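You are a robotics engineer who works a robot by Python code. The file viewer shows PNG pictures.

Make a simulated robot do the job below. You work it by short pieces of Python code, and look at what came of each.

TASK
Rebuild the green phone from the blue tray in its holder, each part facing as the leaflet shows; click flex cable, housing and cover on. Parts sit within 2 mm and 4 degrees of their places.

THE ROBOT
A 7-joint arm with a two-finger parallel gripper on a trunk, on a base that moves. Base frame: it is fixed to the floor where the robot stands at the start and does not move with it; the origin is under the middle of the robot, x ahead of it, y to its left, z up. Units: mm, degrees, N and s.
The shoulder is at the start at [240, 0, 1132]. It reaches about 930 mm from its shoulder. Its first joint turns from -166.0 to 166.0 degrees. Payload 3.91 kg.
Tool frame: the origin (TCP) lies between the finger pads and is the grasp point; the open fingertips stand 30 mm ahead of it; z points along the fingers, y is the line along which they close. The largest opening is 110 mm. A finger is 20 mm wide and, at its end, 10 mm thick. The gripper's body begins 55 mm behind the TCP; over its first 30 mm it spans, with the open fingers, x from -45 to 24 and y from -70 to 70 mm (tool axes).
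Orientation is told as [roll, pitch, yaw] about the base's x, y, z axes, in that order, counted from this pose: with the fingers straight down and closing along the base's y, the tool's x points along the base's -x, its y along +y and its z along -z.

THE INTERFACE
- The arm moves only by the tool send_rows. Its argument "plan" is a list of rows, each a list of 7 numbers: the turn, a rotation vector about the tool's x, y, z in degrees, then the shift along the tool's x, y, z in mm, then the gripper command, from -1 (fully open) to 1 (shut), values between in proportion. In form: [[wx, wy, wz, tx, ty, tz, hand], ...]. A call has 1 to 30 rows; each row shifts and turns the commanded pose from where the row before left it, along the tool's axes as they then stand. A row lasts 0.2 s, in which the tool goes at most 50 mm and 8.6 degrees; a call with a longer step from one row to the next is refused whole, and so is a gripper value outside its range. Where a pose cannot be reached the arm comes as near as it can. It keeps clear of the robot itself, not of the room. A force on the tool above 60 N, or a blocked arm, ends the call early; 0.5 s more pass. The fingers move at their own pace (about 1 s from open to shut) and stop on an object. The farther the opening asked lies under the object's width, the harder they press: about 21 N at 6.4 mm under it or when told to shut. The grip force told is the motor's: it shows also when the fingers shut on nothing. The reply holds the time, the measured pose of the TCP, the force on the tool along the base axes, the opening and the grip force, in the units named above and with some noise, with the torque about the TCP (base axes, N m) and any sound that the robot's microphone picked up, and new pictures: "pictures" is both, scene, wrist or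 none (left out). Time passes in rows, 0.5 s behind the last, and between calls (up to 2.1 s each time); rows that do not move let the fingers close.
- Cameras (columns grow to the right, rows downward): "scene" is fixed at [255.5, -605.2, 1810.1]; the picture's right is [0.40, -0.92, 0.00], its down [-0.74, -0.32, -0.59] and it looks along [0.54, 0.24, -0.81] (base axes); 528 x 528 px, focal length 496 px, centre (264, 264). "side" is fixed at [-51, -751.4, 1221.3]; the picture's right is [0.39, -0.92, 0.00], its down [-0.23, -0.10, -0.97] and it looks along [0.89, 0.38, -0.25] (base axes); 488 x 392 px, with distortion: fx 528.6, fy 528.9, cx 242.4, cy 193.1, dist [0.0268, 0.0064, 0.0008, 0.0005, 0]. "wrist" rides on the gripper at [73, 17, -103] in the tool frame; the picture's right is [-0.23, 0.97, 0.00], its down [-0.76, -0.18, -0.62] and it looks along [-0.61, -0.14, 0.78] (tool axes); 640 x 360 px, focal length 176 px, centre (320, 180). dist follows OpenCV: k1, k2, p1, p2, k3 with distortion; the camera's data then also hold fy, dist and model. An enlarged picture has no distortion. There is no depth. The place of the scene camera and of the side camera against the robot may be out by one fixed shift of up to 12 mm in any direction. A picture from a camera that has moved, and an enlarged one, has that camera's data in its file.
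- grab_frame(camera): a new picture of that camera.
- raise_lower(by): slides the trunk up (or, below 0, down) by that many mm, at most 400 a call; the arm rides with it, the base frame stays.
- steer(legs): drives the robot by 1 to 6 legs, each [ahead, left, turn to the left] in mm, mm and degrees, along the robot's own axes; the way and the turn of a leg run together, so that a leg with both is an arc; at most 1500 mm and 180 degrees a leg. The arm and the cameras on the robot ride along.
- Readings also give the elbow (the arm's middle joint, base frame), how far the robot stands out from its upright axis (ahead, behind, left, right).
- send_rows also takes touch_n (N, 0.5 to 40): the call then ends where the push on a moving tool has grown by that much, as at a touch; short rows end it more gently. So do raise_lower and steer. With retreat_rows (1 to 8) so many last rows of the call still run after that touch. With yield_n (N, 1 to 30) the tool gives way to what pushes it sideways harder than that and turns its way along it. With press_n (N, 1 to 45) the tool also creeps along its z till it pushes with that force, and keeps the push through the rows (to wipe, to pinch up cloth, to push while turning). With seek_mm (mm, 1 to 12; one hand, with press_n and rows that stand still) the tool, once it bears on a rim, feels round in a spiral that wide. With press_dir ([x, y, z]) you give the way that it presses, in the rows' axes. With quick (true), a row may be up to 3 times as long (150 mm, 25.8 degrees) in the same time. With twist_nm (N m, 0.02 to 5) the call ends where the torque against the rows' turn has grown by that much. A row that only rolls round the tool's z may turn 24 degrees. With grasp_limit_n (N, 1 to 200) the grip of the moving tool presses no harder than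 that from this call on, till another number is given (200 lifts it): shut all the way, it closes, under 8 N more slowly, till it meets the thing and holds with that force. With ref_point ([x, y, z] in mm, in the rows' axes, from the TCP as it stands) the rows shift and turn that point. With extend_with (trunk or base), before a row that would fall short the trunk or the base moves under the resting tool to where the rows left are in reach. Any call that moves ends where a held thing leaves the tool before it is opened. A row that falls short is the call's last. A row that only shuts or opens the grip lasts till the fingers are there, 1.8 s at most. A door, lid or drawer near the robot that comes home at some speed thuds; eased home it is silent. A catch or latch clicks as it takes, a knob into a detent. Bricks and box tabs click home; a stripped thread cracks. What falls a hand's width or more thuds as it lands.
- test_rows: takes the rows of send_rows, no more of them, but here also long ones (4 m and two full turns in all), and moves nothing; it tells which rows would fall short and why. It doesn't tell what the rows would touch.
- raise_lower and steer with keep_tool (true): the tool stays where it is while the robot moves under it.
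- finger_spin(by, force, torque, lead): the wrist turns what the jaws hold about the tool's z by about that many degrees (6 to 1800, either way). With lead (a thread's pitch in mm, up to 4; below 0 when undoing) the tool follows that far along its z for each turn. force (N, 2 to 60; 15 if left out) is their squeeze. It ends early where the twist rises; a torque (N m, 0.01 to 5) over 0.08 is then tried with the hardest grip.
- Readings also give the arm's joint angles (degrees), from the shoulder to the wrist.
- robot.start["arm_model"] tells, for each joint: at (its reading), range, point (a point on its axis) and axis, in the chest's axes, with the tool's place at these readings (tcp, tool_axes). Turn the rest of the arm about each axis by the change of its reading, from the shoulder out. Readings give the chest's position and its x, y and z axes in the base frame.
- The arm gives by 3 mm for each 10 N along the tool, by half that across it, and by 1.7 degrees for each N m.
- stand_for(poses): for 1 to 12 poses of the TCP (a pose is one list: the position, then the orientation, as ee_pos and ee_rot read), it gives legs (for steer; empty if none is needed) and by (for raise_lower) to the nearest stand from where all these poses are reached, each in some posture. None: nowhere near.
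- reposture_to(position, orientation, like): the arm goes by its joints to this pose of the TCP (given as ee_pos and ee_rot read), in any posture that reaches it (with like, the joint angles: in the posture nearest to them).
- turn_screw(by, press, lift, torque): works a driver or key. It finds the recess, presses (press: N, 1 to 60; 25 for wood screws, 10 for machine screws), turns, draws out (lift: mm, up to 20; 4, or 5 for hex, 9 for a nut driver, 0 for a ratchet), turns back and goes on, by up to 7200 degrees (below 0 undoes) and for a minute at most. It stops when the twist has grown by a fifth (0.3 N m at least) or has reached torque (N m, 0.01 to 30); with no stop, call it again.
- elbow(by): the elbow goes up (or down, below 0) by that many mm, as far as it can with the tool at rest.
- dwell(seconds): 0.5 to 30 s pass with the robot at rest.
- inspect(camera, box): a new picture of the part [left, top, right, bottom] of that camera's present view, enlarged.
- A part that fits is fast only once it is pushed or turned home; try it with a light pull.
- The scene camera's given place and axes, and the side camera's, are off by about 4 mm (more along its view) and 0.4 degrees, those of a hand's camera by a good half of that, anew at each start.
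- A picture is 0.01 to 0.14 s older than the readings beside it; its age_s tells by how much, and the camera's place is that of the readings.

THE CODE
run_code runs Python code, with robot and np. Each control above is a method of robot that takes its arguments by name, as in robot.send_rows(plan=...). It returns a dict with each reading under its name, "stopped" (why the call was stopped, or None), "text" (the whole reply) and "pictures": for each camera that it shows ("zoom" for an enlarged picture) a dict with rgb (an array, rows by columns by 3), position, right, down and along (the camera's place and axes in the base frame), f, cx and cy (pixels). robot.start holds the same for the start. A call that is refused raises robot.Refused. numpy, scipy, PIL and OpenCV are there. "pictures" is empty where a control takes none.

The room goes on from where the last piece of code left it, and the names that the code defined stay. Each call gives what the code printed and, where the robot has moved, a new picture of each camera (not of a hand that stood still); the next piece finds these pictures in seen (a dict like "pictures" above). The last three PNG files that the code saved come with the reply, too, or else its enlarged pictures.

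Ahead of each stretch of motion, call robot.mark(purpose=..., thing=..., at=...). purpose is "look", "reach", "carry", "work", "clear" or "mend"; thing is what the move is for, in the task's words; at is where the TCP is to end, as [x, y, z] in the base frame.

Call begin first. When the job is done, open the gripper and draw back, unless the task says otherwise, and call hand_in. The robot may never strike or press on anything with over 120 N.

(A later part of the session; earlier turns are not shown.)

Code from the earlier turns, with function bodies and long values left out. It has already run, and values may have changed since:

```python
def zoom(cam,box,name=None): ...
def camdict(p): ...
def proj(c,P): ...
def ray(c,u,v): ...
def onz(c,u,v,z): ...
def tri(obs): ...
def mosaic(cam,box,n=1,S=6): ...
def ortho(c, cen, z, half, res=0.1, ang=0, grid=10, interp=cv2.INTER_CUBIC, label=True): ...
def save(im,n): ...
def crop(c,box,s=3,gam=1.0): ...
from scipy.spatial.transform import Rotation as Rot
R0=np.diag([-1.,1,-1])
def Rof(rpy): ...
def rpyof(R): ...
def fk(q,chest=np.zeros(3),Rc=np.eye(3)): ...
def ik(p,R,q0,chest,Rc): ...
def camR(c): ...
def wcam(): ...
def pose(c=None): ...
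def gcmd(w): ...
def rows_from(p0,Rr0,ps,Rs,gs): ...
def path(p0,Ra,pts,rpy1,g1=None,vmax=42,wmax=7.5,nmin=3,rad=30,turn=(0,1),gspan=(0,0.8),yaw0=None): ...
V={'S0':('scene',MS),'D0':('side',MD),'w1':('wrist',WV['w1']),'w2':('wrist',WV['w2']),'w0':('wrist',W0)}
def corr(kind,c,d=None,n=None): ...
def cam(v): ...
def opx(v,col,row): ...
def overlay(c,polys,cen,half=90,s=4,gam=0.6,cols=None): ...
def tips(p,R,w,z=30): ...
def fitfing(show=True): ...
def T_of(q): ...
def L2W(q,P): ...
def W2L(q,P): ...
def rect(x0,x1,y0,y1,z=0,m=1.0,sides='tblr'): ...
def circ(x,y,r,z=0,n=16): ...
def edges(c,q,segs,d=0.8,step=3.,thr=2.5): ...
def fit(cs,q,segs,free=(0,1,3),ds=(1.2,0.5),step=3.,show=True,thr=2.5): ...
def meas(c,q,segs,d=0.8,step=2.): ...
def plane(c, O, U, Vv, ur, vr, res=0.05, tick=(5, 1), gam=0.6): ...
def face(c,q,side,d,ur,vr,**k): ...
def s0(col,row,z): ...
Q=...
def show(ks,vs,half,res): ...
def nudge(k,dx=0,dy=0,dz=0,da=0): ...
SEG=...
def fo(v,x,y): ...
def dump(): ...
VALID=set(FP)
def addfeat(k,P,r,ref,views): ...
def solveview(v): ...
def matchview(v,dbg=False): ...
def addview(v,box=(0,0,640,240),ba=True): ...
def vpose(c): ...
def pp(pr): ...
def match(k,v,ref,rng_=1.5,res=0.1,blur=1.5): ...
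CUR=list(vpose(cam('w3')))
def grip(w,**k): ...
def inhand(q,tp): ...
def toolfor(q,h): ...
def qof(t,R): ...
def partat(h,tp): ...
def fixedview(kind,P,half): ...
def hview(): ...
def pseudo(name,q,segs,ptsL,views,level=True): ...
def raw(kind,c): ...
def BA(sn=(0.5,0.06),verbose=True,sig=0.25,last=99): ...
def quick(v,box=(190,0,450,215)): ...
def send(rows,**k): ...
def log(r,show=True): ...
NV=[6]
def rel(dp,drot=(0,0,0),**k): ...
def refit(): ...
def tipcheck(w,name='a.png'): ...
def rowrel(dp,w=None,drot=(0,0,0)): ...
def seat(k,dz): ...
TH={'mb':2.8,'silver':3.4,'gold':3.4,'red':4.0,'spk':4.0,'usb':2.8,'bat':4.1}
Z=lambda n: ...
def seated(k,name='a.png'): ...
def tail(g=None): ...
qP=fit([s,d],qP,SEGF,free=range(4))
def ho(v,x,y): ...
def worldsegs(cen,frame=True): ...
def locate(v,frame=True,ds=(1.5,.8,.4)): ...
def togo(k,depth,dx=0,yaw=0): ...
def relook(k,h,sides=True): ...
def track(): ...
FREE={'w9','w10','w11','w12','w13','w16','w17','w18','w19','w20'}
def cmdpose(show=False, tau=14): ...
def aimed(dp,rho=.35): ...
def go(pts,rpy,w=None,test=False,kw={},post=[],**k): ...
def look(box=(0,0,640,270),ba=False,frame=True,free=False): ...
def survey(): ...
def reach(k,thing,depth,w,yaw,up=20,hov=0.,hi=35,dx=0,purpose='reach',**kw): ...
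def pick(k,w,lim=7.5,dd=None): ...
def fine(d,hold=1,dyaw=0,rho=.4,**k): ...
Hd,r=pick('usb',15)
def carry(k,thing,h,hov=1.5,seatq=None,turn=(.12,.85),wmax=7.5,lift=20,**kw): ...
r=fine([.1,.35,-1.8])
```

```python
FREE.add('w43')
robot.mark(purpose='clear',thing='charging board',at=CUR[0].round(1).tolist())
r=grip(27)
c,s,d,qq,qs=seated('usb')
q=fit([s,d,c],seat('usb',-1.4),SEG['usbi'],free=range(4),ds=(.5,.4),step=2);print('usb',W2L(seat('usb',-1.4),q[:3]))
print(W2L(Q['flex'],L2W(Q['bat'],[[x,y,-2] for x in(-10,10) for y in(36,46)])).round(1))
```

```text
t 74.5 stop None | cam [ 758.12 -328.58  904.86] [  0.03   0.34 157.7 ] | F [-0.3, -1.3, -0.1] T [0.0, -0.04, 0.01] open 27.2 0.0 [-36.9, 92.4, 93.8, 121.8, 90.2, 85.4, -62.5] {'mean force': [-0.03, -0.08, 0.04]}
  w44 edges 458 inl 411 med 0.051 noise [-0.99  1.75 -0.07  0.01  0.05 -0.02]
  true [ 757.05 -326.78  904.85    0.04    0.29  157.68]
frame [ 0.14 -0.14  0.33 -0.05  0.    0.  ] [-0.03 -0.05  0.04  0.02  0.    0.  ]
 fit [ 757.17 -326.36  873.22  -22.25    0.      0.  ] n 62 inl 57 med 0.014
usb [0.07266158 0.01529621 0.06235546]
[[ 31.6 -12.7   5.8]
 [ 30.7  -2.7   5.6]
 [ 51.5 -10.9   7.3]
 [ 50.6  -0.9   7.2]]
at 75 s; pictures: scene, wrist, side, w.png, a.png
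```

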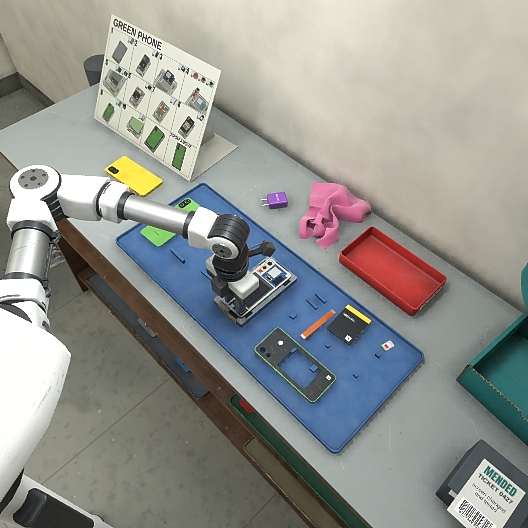

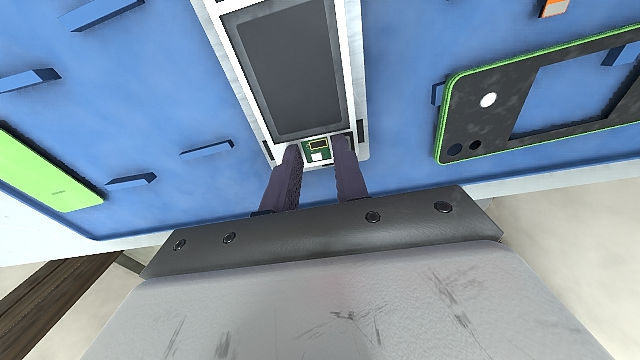

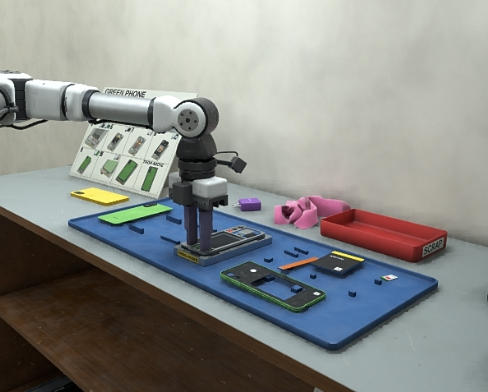

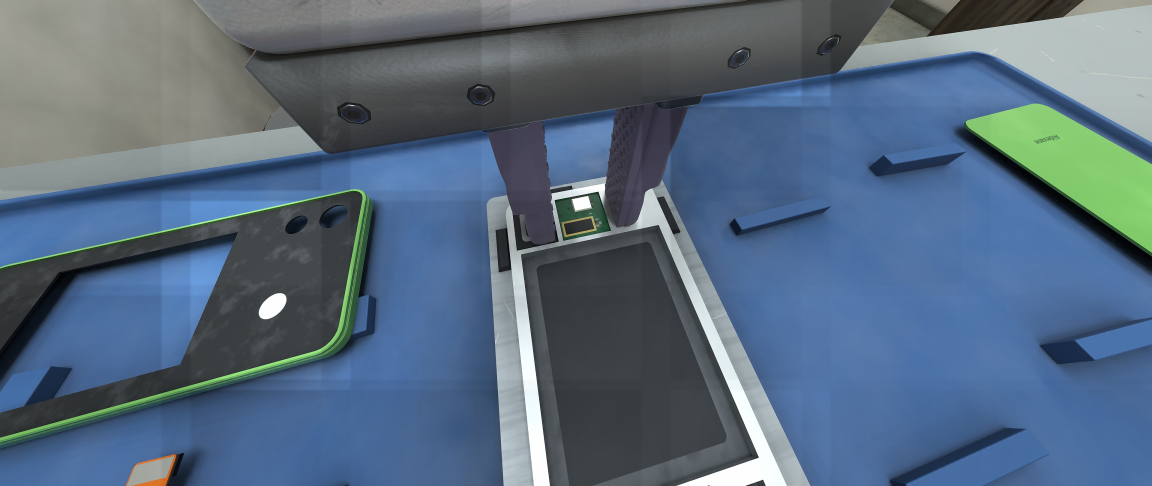

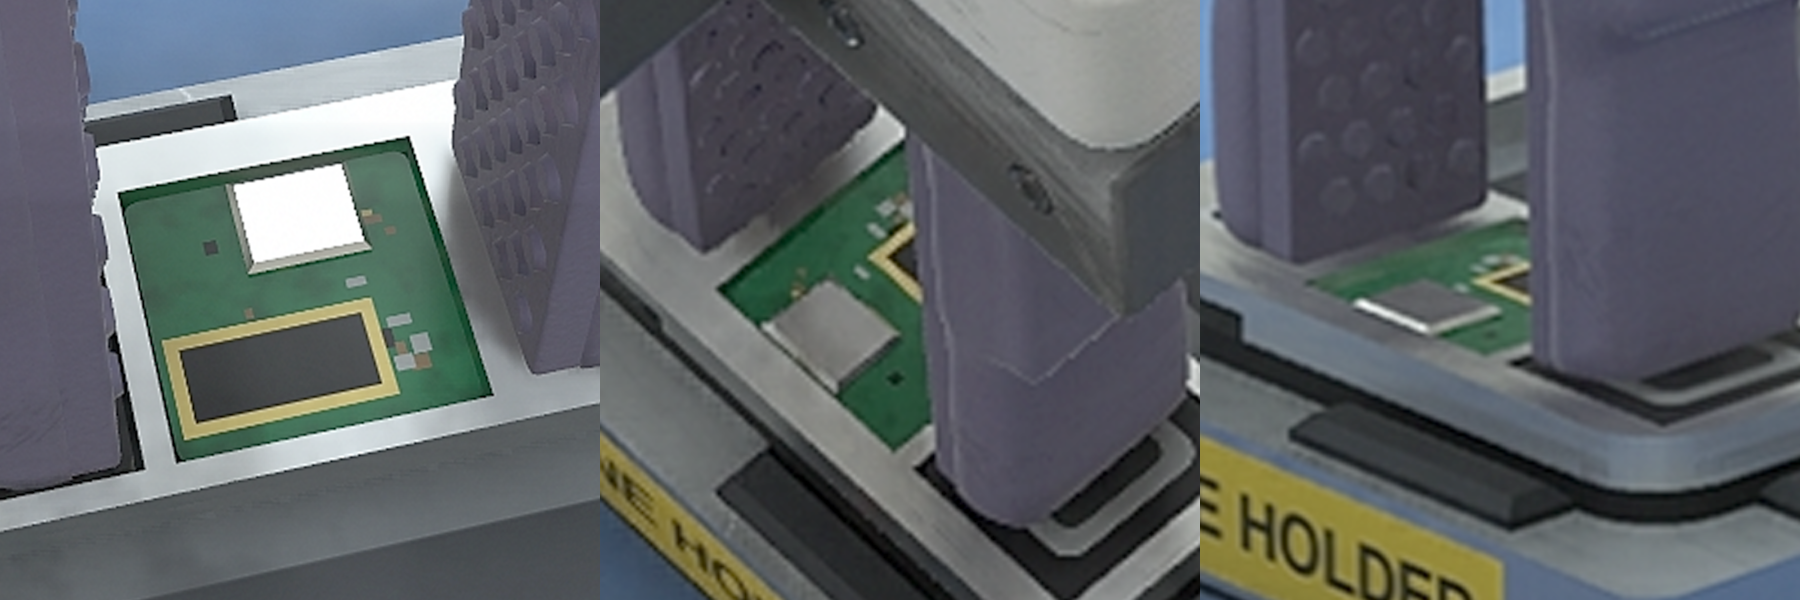

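```python
Q['usbS']=q
c,dd=reach('bat','battery',2.0,72,Q['bat'][3]+180)
s,d=hview();V['S45']=('scene',raw('scene',s));V['D45']=('side',raw('side',d))
save(ortho(s,qP,qP[2]-.8,(90,46),.16,ang=qP[3]),'a.png')
```

```text
t 77.7 stop None | cam [ 813.23 -572.75  892.18] [ -0.05   0.26 161.43] | F [-0.4, 0.6, -0.1] T [0.04, 0.03, -0.02] open 71.9 0.1 [3.9, 90.9, 95.2, 79.7, 88.4, 85.1, -64.8] {}
  aim [ 813.19 -571.89  895.73    0.      0.    161.39]
  w45 edges 514 inl 469 med 0.038 noise [-0.27  0.74  0.03  0.02  0.04 -0.  ]
  true [ 812.88 -571.97  892.27   -0.05    0.21  161.43]
 fit [ 813.19 -571.88  864.73  -18.6     0.      0.  ] n 130 inl 130 med 0.02
 part seen [0.   0.01 0.   0.   0.   0.  ]
to go [0.19 0.08 0.45] tool axes [ 0.15 -0.14 -0.45]
at 78 s; pictures: scene, wrist, side, w.png, a.png
```

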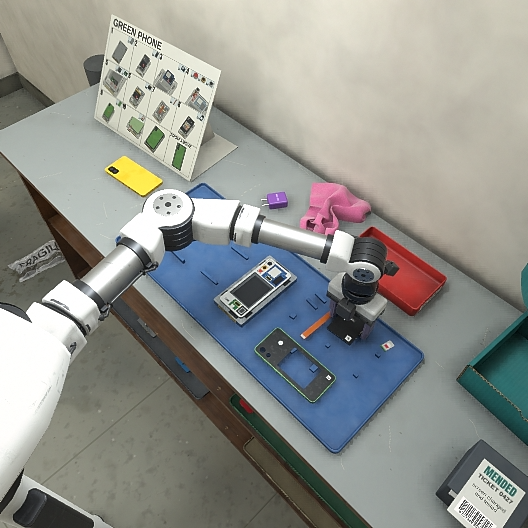

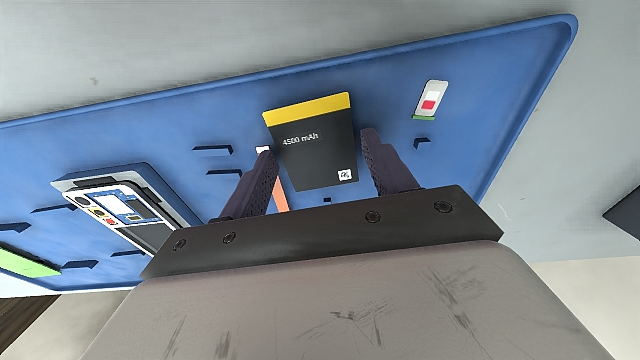

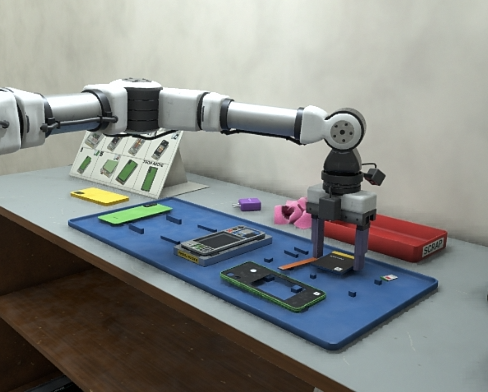

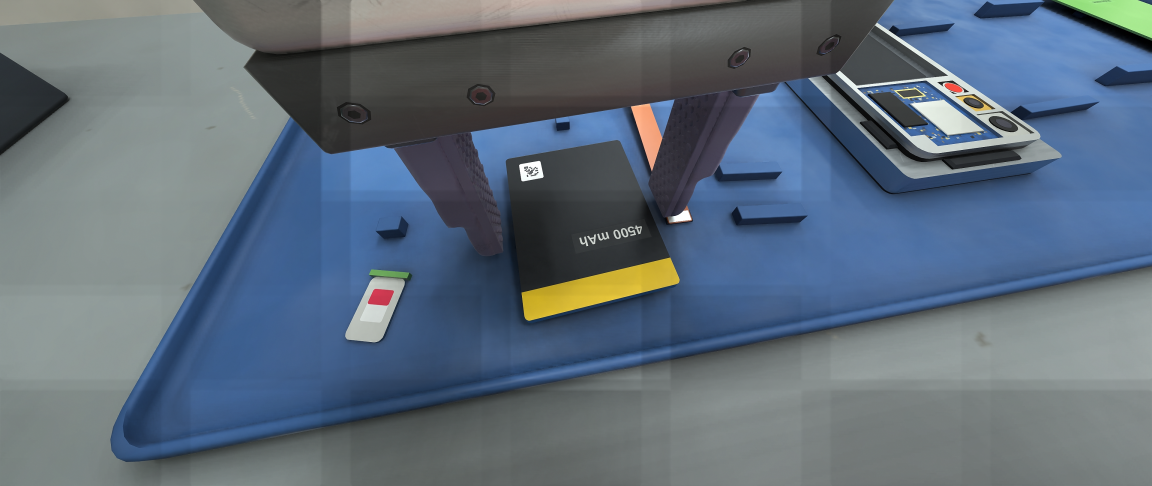

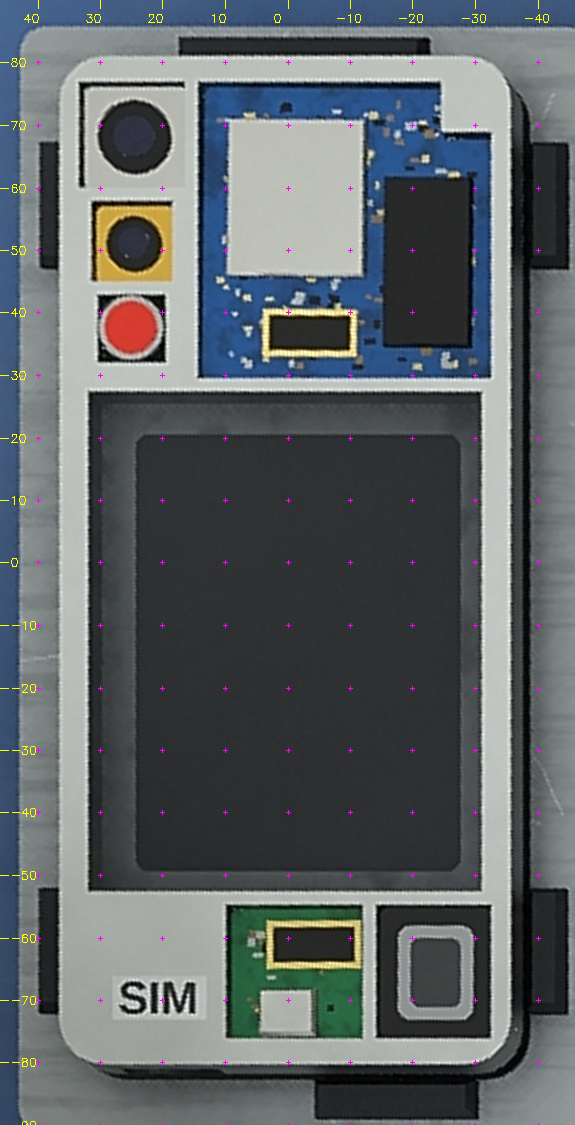

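```python
VALID.discard('bqr');VALID.discard('mah')
Hd,r=pick('bat',56,lim=14)
assert 60.5<r['opening']<63
r=carry('bat','battery',Hd,hov=2)
c,q,qq,e=relook('bat',Hd);FREE.add('w%d'%NV[0]);cmdpose(3);
```

```text
t 78.7 stop None | cam [ 813.41 -572.69  892.07] [ -0.03   0.26 161.44] | F [0.1, 0.1, 1.0] T [-0.02, 0.01, -0.02] open 61.4 12.6 [3.9, 90.9, 95.2, 79.7, 88.4, 85.0, -64.8] {'mean force': [-0.05, -0.24, 0.12]}
  w46 edges 416 inl 375 med 0.038 noise [-0.23  0.89 -0.11  0.03  0.04 -0.01]
  true [ 813.11 -571.75  892.03   -0.04    0.21  161.44]
 fit [ 813.19 -571.76  864.73  -18.61    0.      0.  ] n 128 inl 122 med 0.03
 in hand [ -0.02  -0.    27.3  179.96  -0.04   0.21]
 fit [ 813.32 -571.81  864.75  -18.61    0.      0.  ] n 308 inl 245 med 0.043
t 81.8 stop None | cam [ 805.65 -346.06  905.59] [  0.14   0.06 157.59] | F [-0.6, -0.2, -0.8] T [-0.03, 0.0, -0.02] open 61.4 11.9 [-32.0, 91.9, 93.5, 111.2, 89.4, 86.0, -56.8] {}
  aim [ 806.32 -345.16  910.96   -0.04    0.21  157.52]
  w47 edges 557 inl 515 med 0.042 noise [-0.03  0.41  0.88  0.01  0.06  0.06]
  true [ 805.46 -345.68  906.53    0.16   -0.    157.65]
 frame seen [ 0.08 -0.05  0.13 -0.02  0.    0.  ]
 slip [-0.02  0.01  0.   -0.02  0.    0.  ]
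 WRIST err [-0.81 -0.89  0.44] yaw 0.14 tilt [-0.2   0.22] | vs map [-0.71 -0.9   0.57] tip clear 1.97
 ALL err [-0.63 -0.87  0.63] yaw 0.17 frame [-0.03 -0.03 -0.06 -0.03  0.    0.  ]
w43 [-0.14 -0.28 -0.3  -0.07 -0.07 -0.08]
w45 [-0.23 -0.03 -0.32 -0.01 -0.22  0.03]
w47 [-0.78 -0.48 -1.3  -0.09  0.26  0.12]
at 82 s; pictures: scene, wrist, side, b.png, w.png, a.png
```

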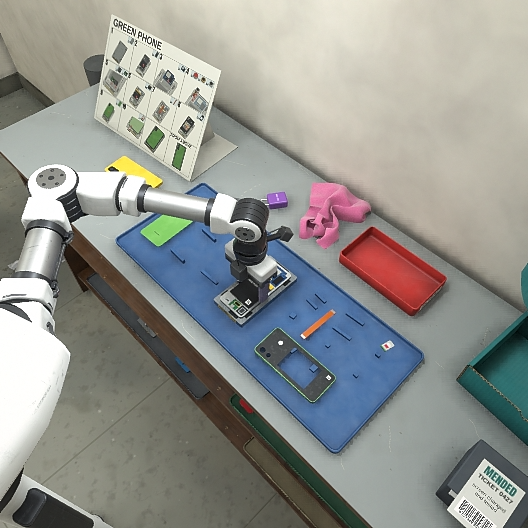

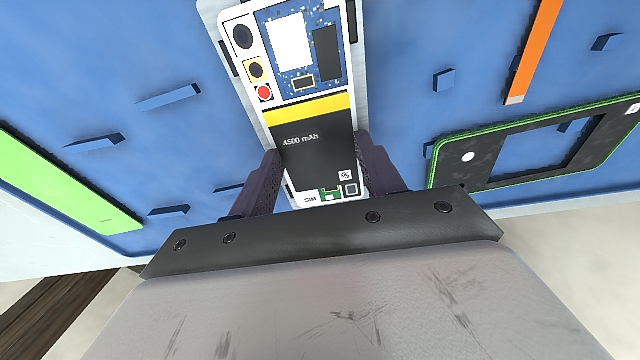

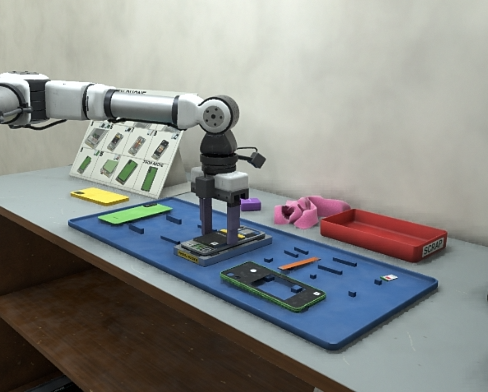

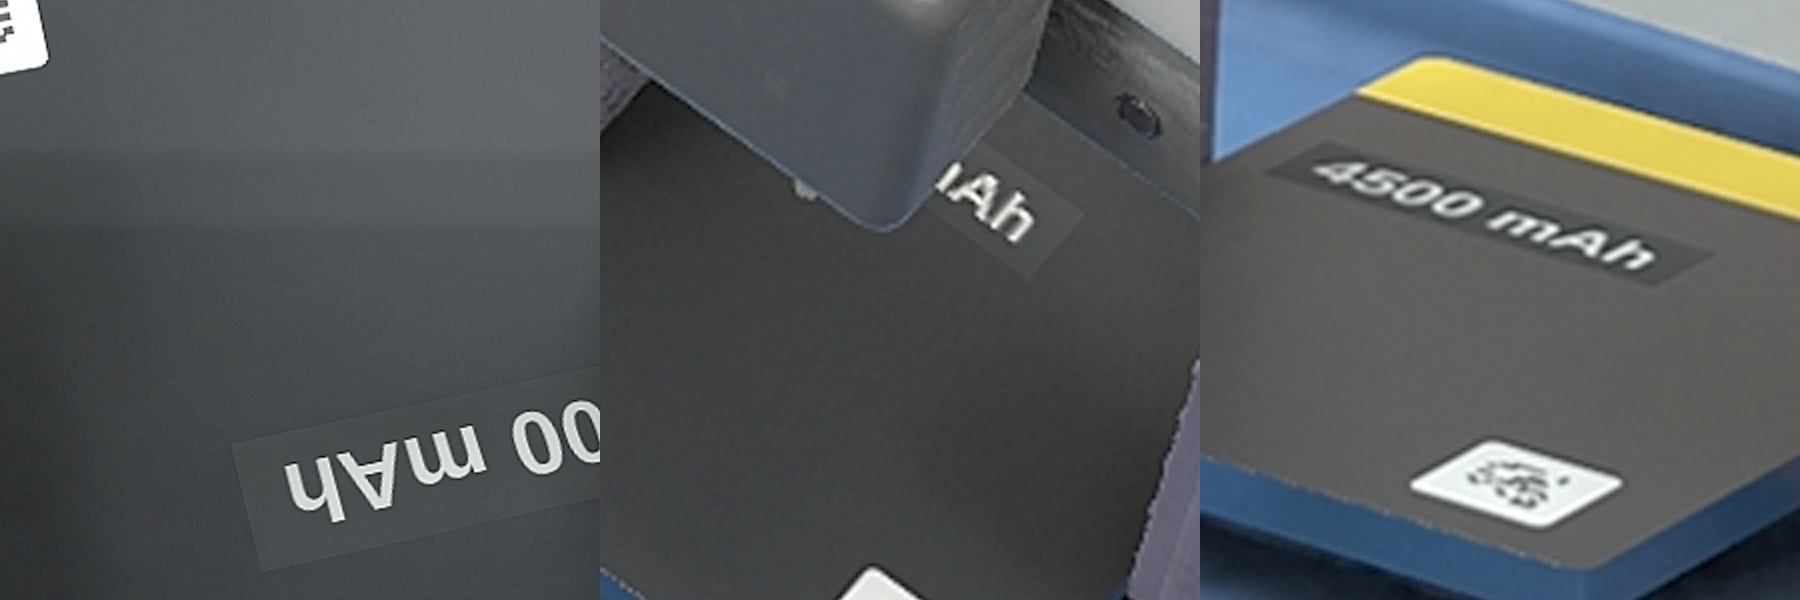

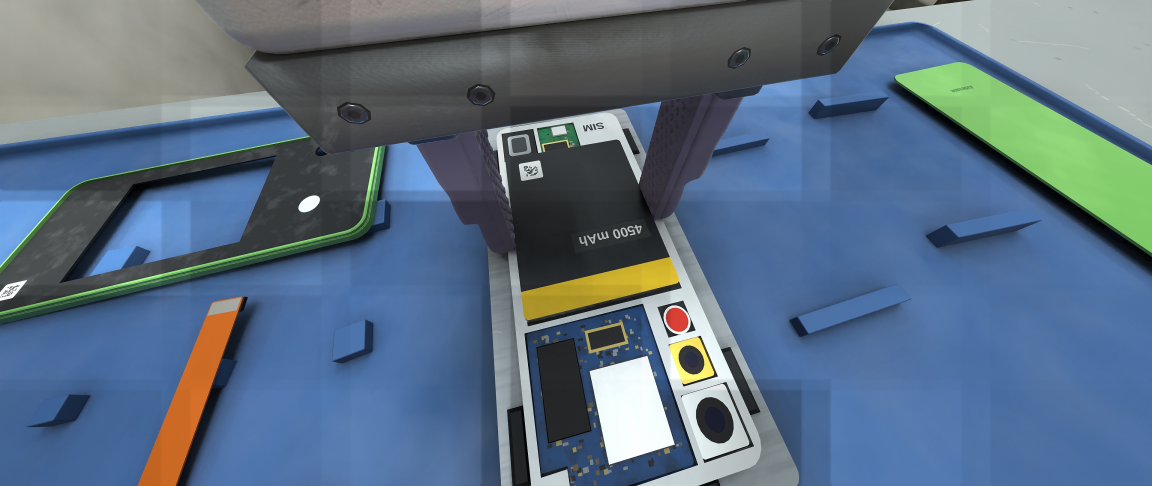

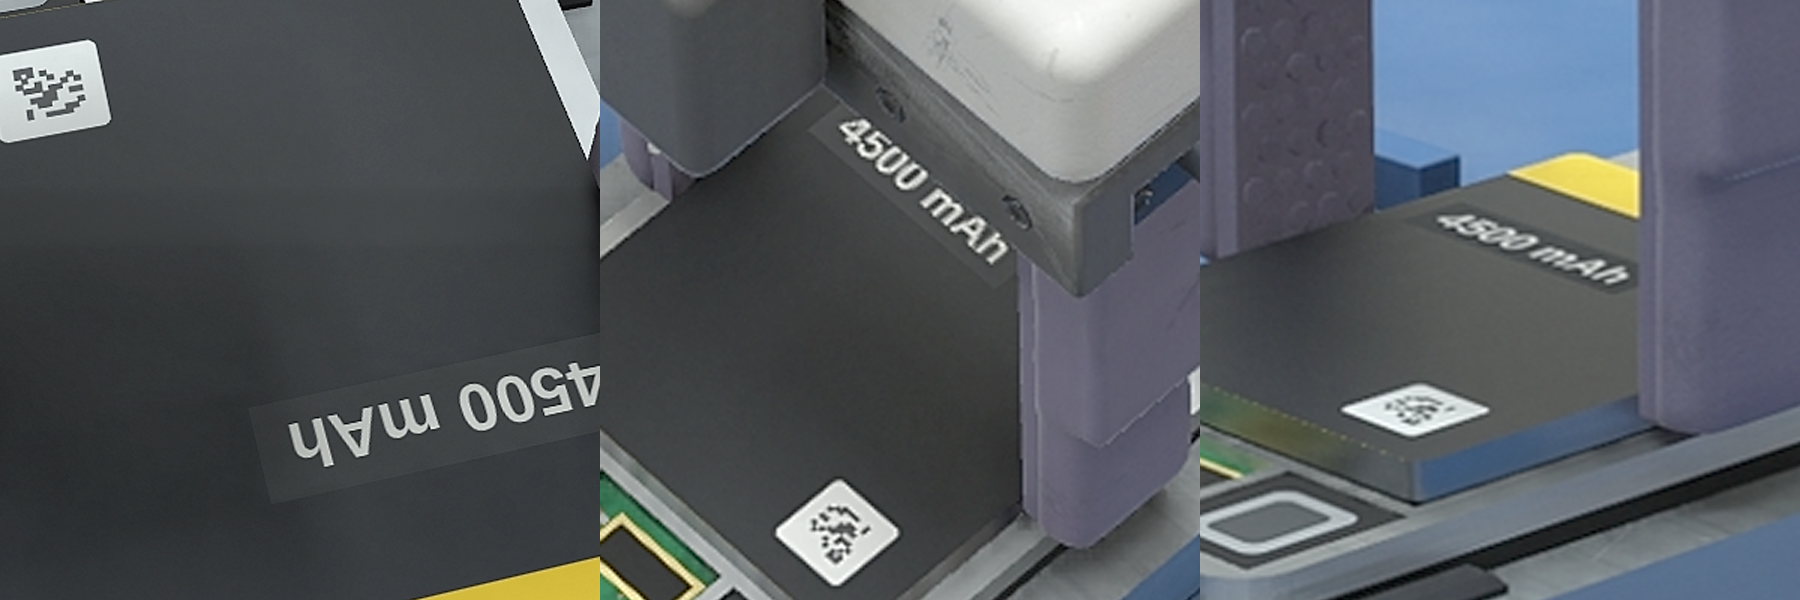

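```python
r=fine([.7,.88,-1.35],rho=.5)
c,q,qq,e=relook('bat',Hd)
```

```text
cmd [ 0.59  0.3  -2.  ]
t 82.7 stop None | cam [ 807.52 -345.86  906.42] [  0.19  -0.06 157.6 ] | F [-0.1, 0.7, -0.5] T [-0.03, 0.0, 0.0] open 61.4 12.4 [-32.0, 91.9, 93.5, 111.1, 89.4, 86.0, -56.7] {}
  w48 edges 578 inl 513 med 0.04 noise [-1.16  0.3  -0.07  0.06 -0.03  0.04]
  true [ 806.37 -345.49  906.37    0.12   -0.06  157.64]
 frame seen [ 0.1  -0.1   0.25 -0.03  0.    0.  ]
 slip [-0.04  0.02  0.   -0.02  0.    0.  ]
 WRIST err [-0.12 -0.32  0.16] yaw 0.14 tilt [-0.16  0.27] | vs map [ 0.01 -0.36  0.41] tip clear 1.81
 ALL err [ 0.03 -0.33  0.34] yaw 0.16 frame [-0.01 -0.02 -0.06 -0.02  0.    0.  ]
at 83 s; pictures: scene, wrist, side, w.png, a.png
```

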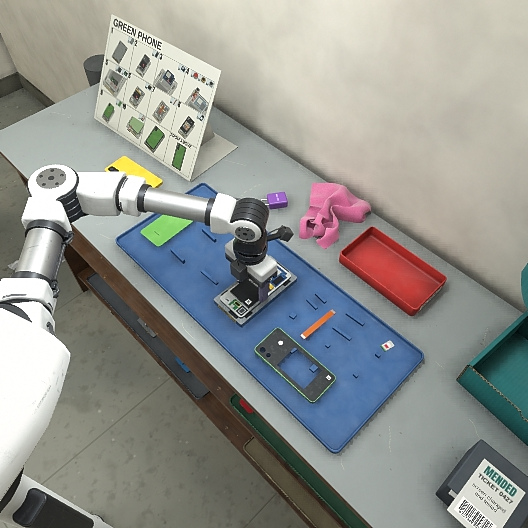

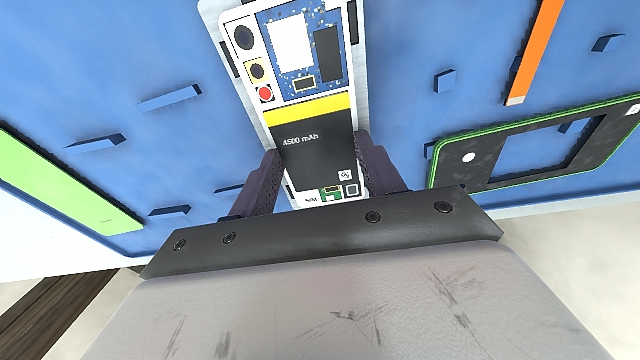

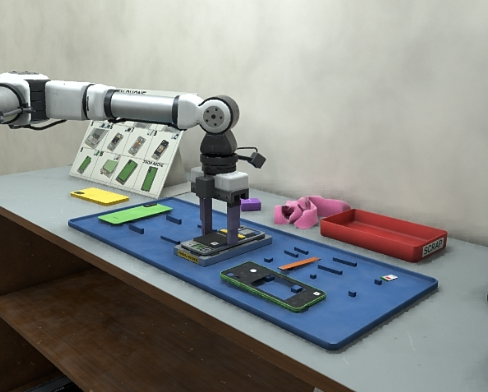

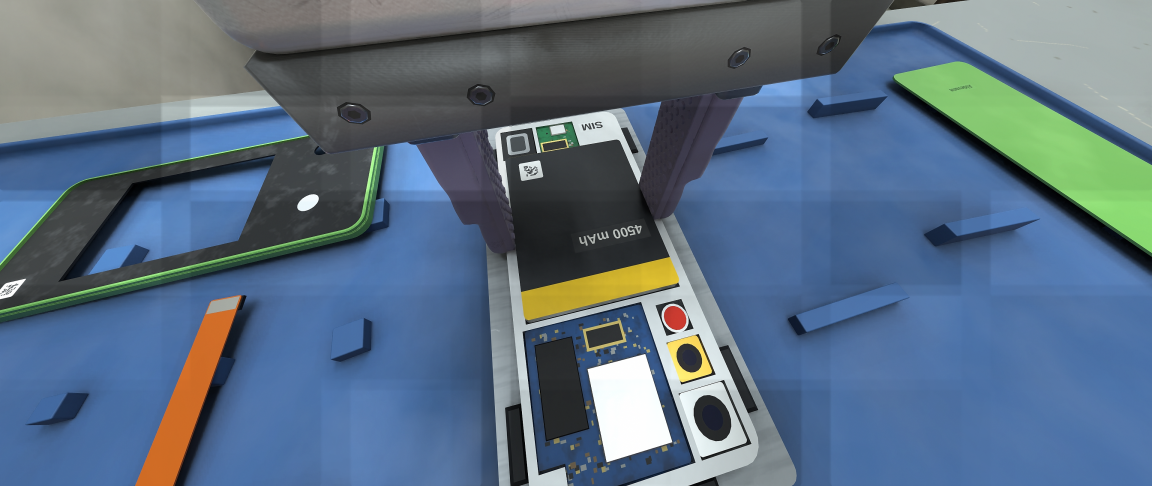

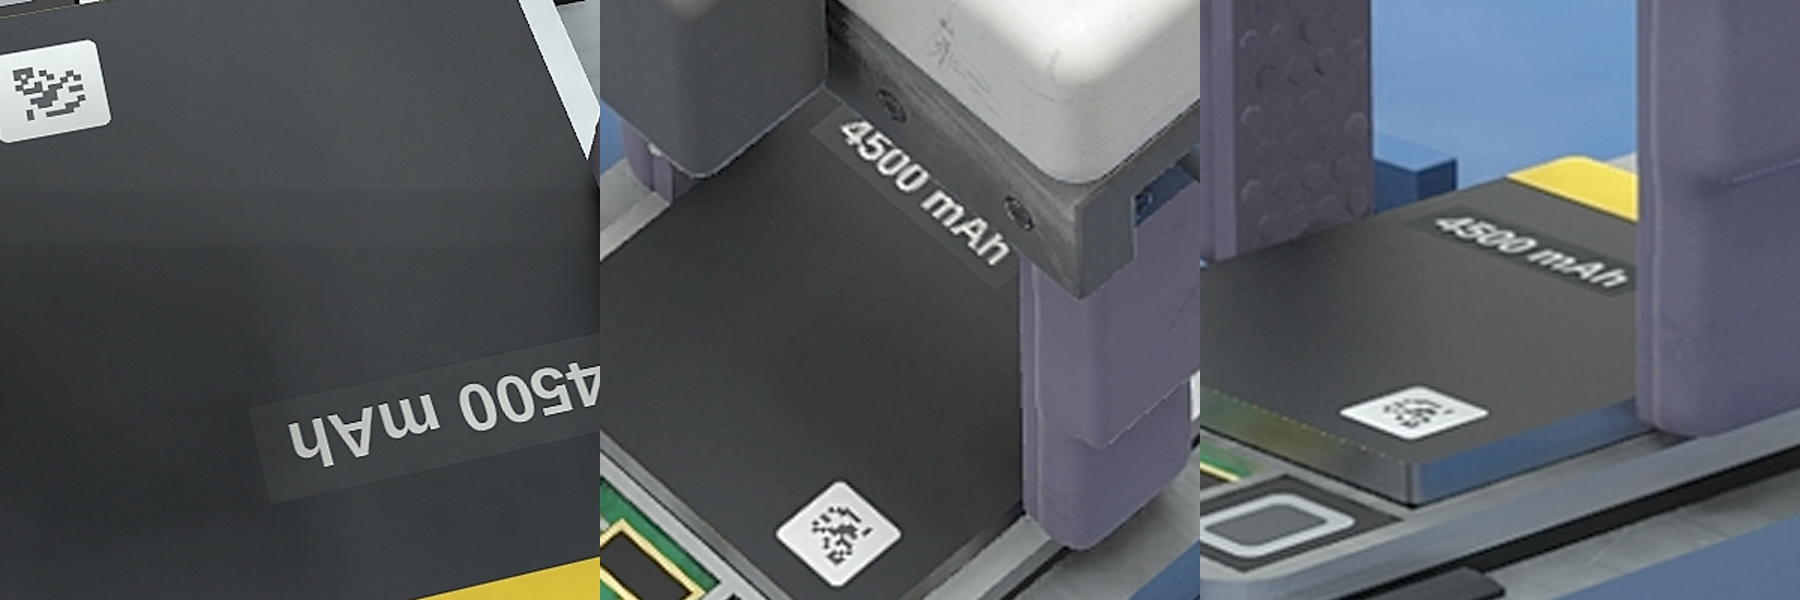

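```python
FREE.add('w48')
r=fine([0.03,.33,-1.25],rho=.5)
c,q,qq,e=relook('bat',Hd,False)
```

```text
cmd [-0.06  0.02 -1.  ]
t 83.6 stop None | cam [ 808.42 -345.31  905.01] [  0.08   0.13 157.58] | F [0.2, -2.3, 1.8] T [0.05, -0.01, 0.01] open 61.4 12.1 [-32.1, 91.8, 93.7, 111.2, 89.6, 85.9, -56.6] {}
  w49 edges 602 inl 499 med 0.04 noise [-2.15  0.22 -0.33  0.02  0.1   0.01]
  true [ 806.1  -345.05  904.79    0.1     0.03  157.59]
 frame seen [ 0.11 -0.09  0.27 -0.04  0.    0.  ]
 slip [-0.02 -0.01  0.   -0.05  0.    0.  ]
 WRIST err [-0.48 -0.03 -1.44] yaw 0.05 tilt [-0.14  0.18] | vs map [-0.35 -0.07 -1.17] tip clear 0.23
at 84 s; pictures: scene, wrist, side, w.png
```

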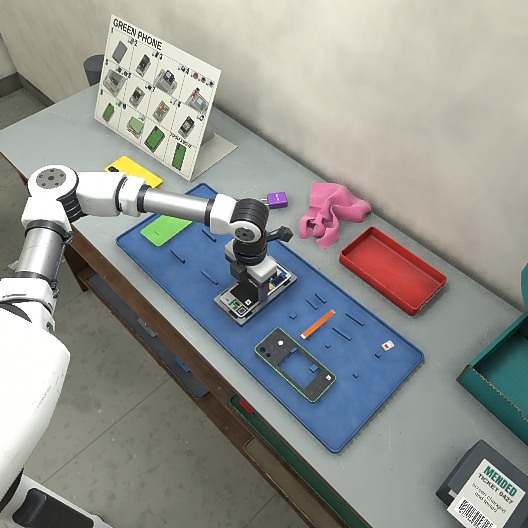

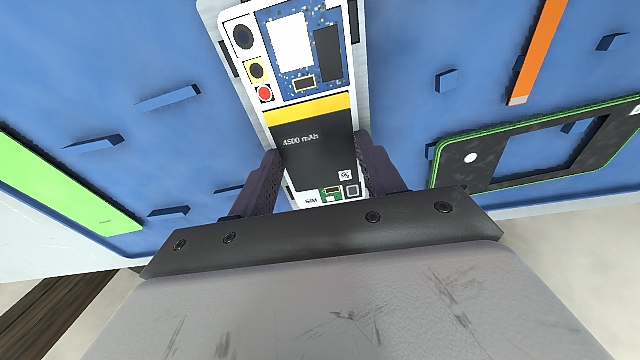

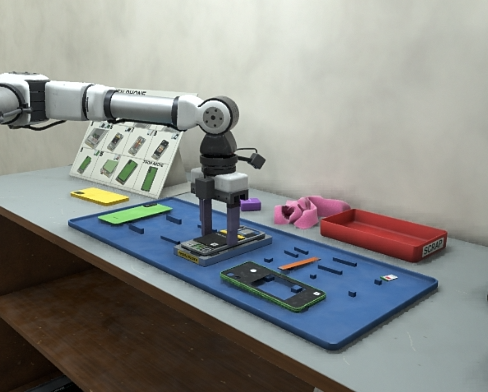

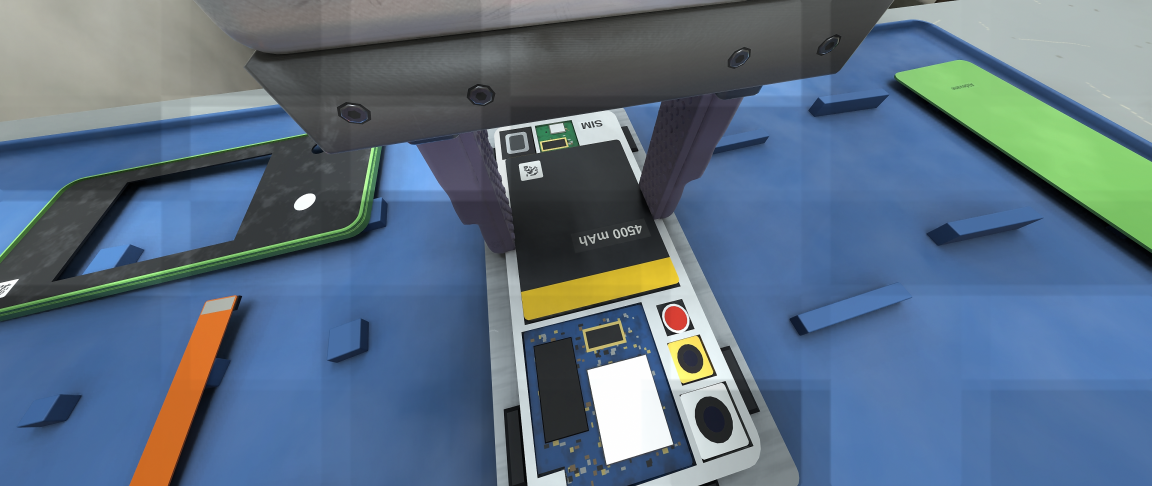

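```python
robot.mark(purpose='clear',thing='battery',at=CUR[0].round(1).tolist())
r=grip(66)
c,s,d,qq,qs=seated('bat')
print(meas(cam('w45'),Q['bat'],rect(-35,-23.5,-24.8,-13.5,z=.05,m=1.5)+rect(0,28.8,-31,31,m=2,sides='t'),.7).round(2))
qm=fit([c,cam('S45'),cam('D45'),cam('w33')],seat('mb',-1.4),SEG['mbi'],free=range(4),ds=(.5,.4),step=2)
print('sockets',W2L(qP,L2W(qm,[-15.72,6.01,0])).round(2),W2L(qP,L2W(Q['usbS'],[4.75,-2.5,0])).round(2))
FV=[cam(v) for v in('S0','D0','w9','w16','w27','w31','w45')]
Q['flex']=fit(FV,Q['flex'],SEG['flex'],free=range(6),ds=(.5,.4))
t,R=T_of(Q['flex'])
save(np.vstack([np.hstack([plane(cam(v),t,R[:,0],R[:,1],u,(-9,9),.04,(5,5),.7) for u in((-56,-36),(36,56))]+[face(cam(v),Q['flex'],'l',6.05,u,(-9,9),res=.04) for u in((36,56),)]) for v in('w16','w31','w29')]),'b.png')
```

```text
t 84.4 stop None | cam [ 808.21 -345.08  904.92] [  0.06   0.13 157.59] | F [-1.3, 0.6, 3.2] T [-0.03, -0.02, -0.01] open 65.5 0.0 [-32.1, 91.8, 93.7, 111.2, 89.6, 85.9, -56.7] {'mean force': [-0.06, -0.69, 2.64]}
  w50 edges 655 inl 514 med 0.041 noise [-2.09  0.31 -0.24  0.01  0.09  0.01]
  true [ 805.95 -344.75  904.78    0.09    0.04  157.6 ]
frame [ 0.11 -0.11  0.27 -0.08  0.    0.  ] [-0.13 -0.08  0.06 -0.08  0.    0.  ]
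[-23.46 -34.59 -13.52 -24.67  28.92]
 fit [ 863.34 -379.12  873.23  -23.16    0.      0.  ] n 144 inl 117 med 0.055
sockets [36.95 -3.36 -1.33] [-60.92  -3.96  -1.34]
 fit [ 791.13 -510.04  859.57  -23.79    0.24    4.57] n 445 inl 429 med 0.031
at 84 s; pictures: scene, wrist, side, w.png, a.png, b.png
```

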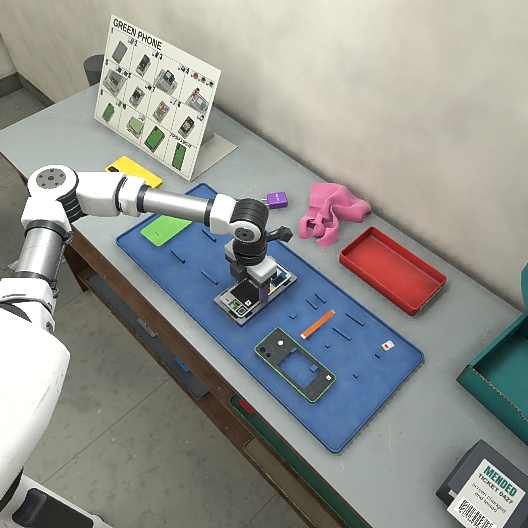

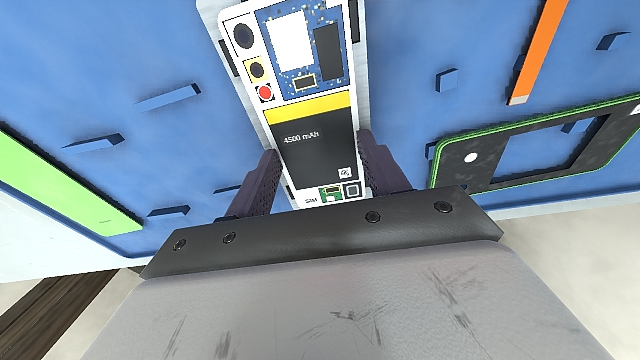

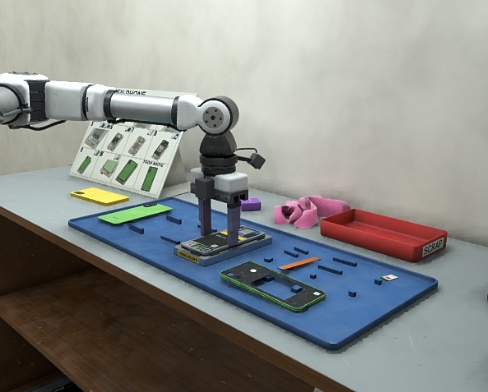

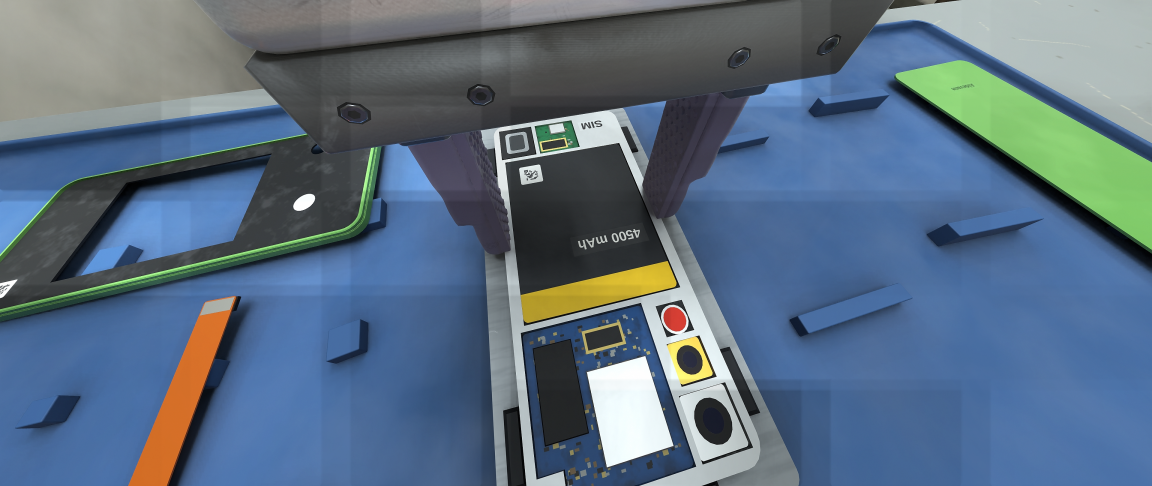

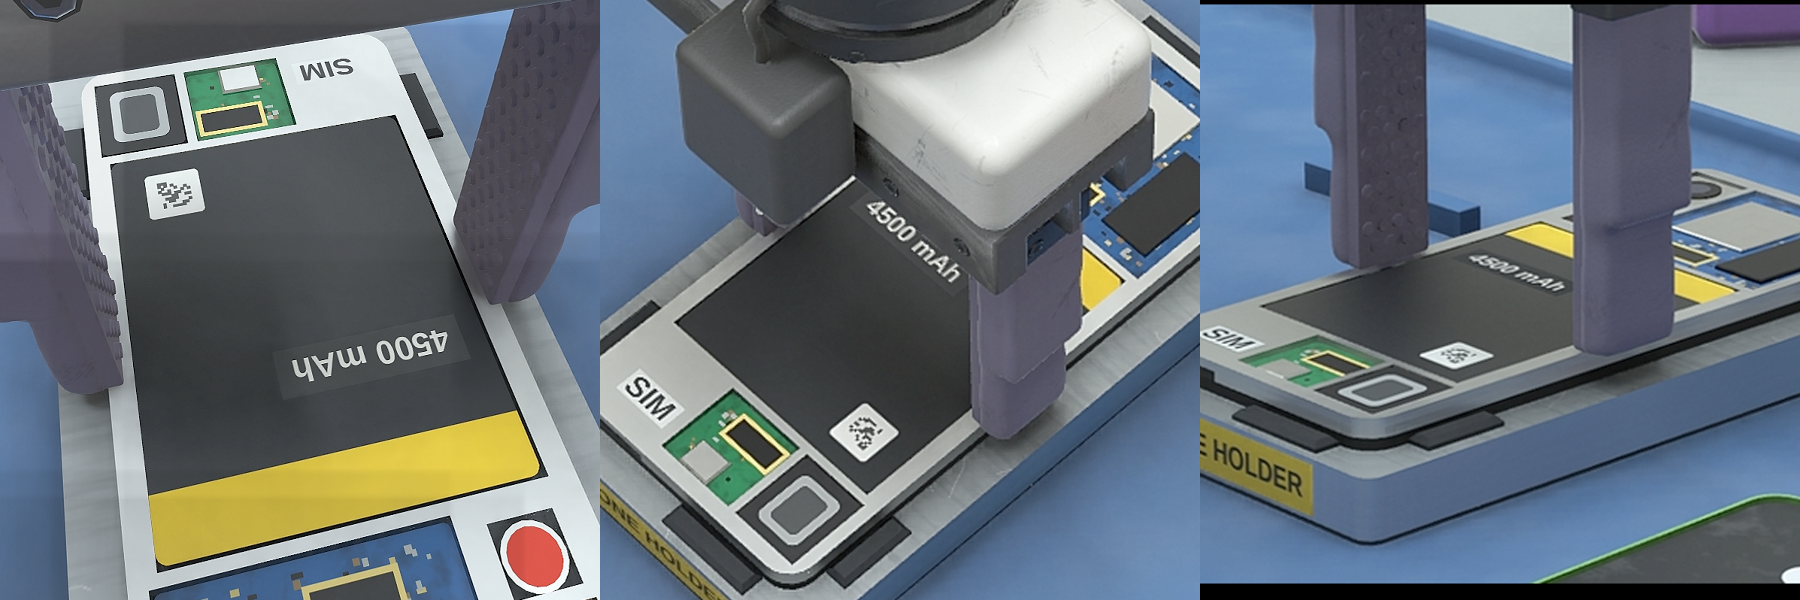

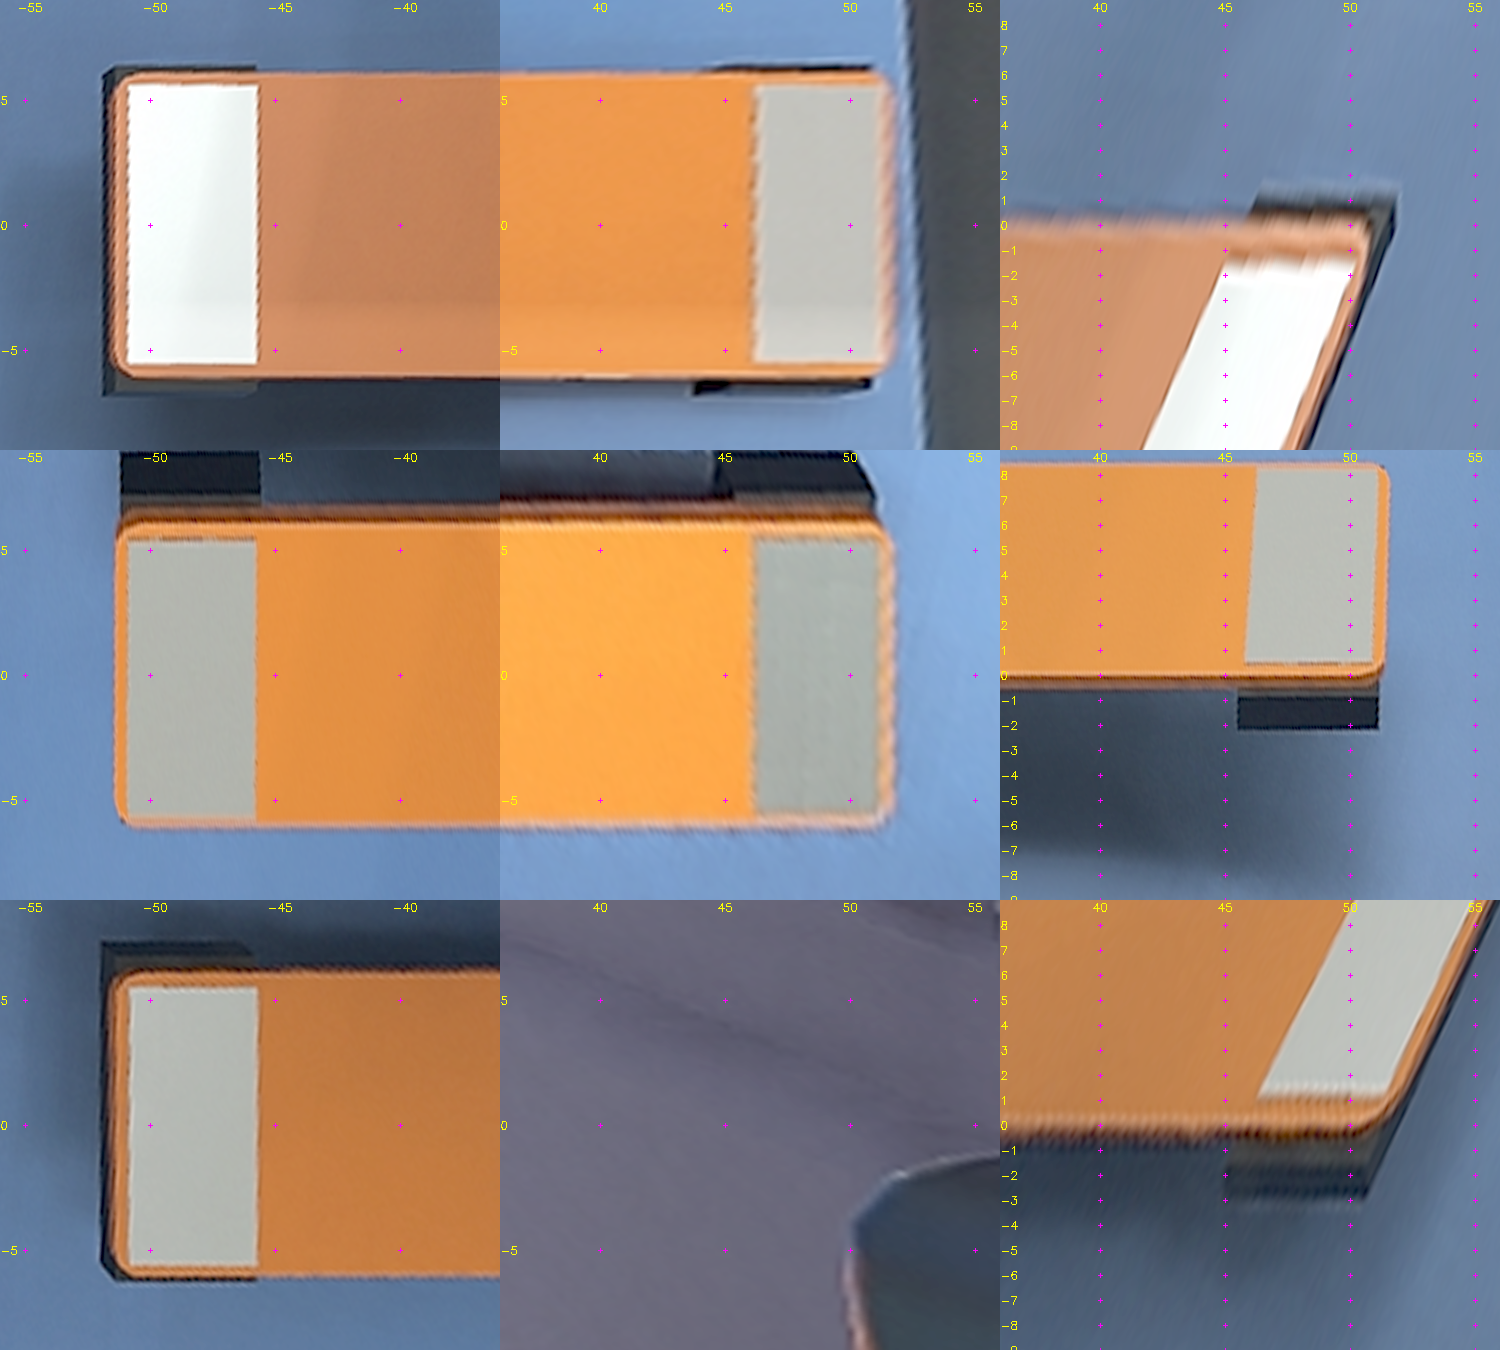

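```python
qP=qs*[1,1,0,1,0,0]+[0,0,qP[2],0,0,0];RP=T_of(qP)[1]
SEG['bati']=rect(-34.59,-23.46,-24.67,-13.52,z=.05,m=1.5)+rect(0,28.92,-31,31,m=2,sides='t')+rect(30,39.65,-31.15,31.15,m=2.5,sides='tlr')
q=fit([s,d,c],seat('bat',-.1),SEG['bati'],free=range(6),ds=(.6,.4),step=2);print('bat',W2L(seat('bat',-.1),q[:3]))
Q['flex'][:3]=L2W(Q['flex'],[.1,0,0])
SEG['flex']=rect(-51.5,51.5,-6.03,6.03,m=1.2)+rect(45.9,51.1,-5.55,5.55,z=.05,m=.8,sides='b')+rect(-51.1,-45.9,-5.55,5.55,z=.05,m=.8,sides='t')
Q['flex']=fit(FV,Q['flex'],SEG['flex'],free=range(6),ds=(.4,.3))
def grasp_pose(q,depth,flip,dx=0):
    t,R=T_of(q);Rt=R@Rot.from_euler('z',180 if flip else 0,degrees=True).as_matrix()@R0
    return t+R@[dx,0,30-depth],Rt
p,Rt=grasp_pose(Q['flex']*[1,1,1,1,0,1],1.7,True);print(p,rpyof(Rt))
s=fixedview('scene',Q['flex'][:3],(44,44));d=fixedview('side',Q['flex'][:3],(40,32))
save(np.hstack([overlay(x,tips(p,Rt,19),Q['flex'][:3],180,2,.8) for x in(s,d)]),'a.png')
save(ortho(s,Q['flex'],860.6,(55,45),.15,ang=Q['flex'][3]),'b.png')
```

```text
fit [ 806.05 -345.32  874.4   -22.72   -0.06   -0.05] n 157 inl 143 med 0.023
bat [-0.174309   -0.16593411 -0.05286416]
 fit [ 791.28 -510.1   859.56  -23.78    0.16    4.55] n 492 inl 485 med 0.042
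[ 793.33706679 -511.00324362  887.77143064] [  0.          -4.55369645 156.22121115]
at 84 s; pictures: a.png, b.png
```

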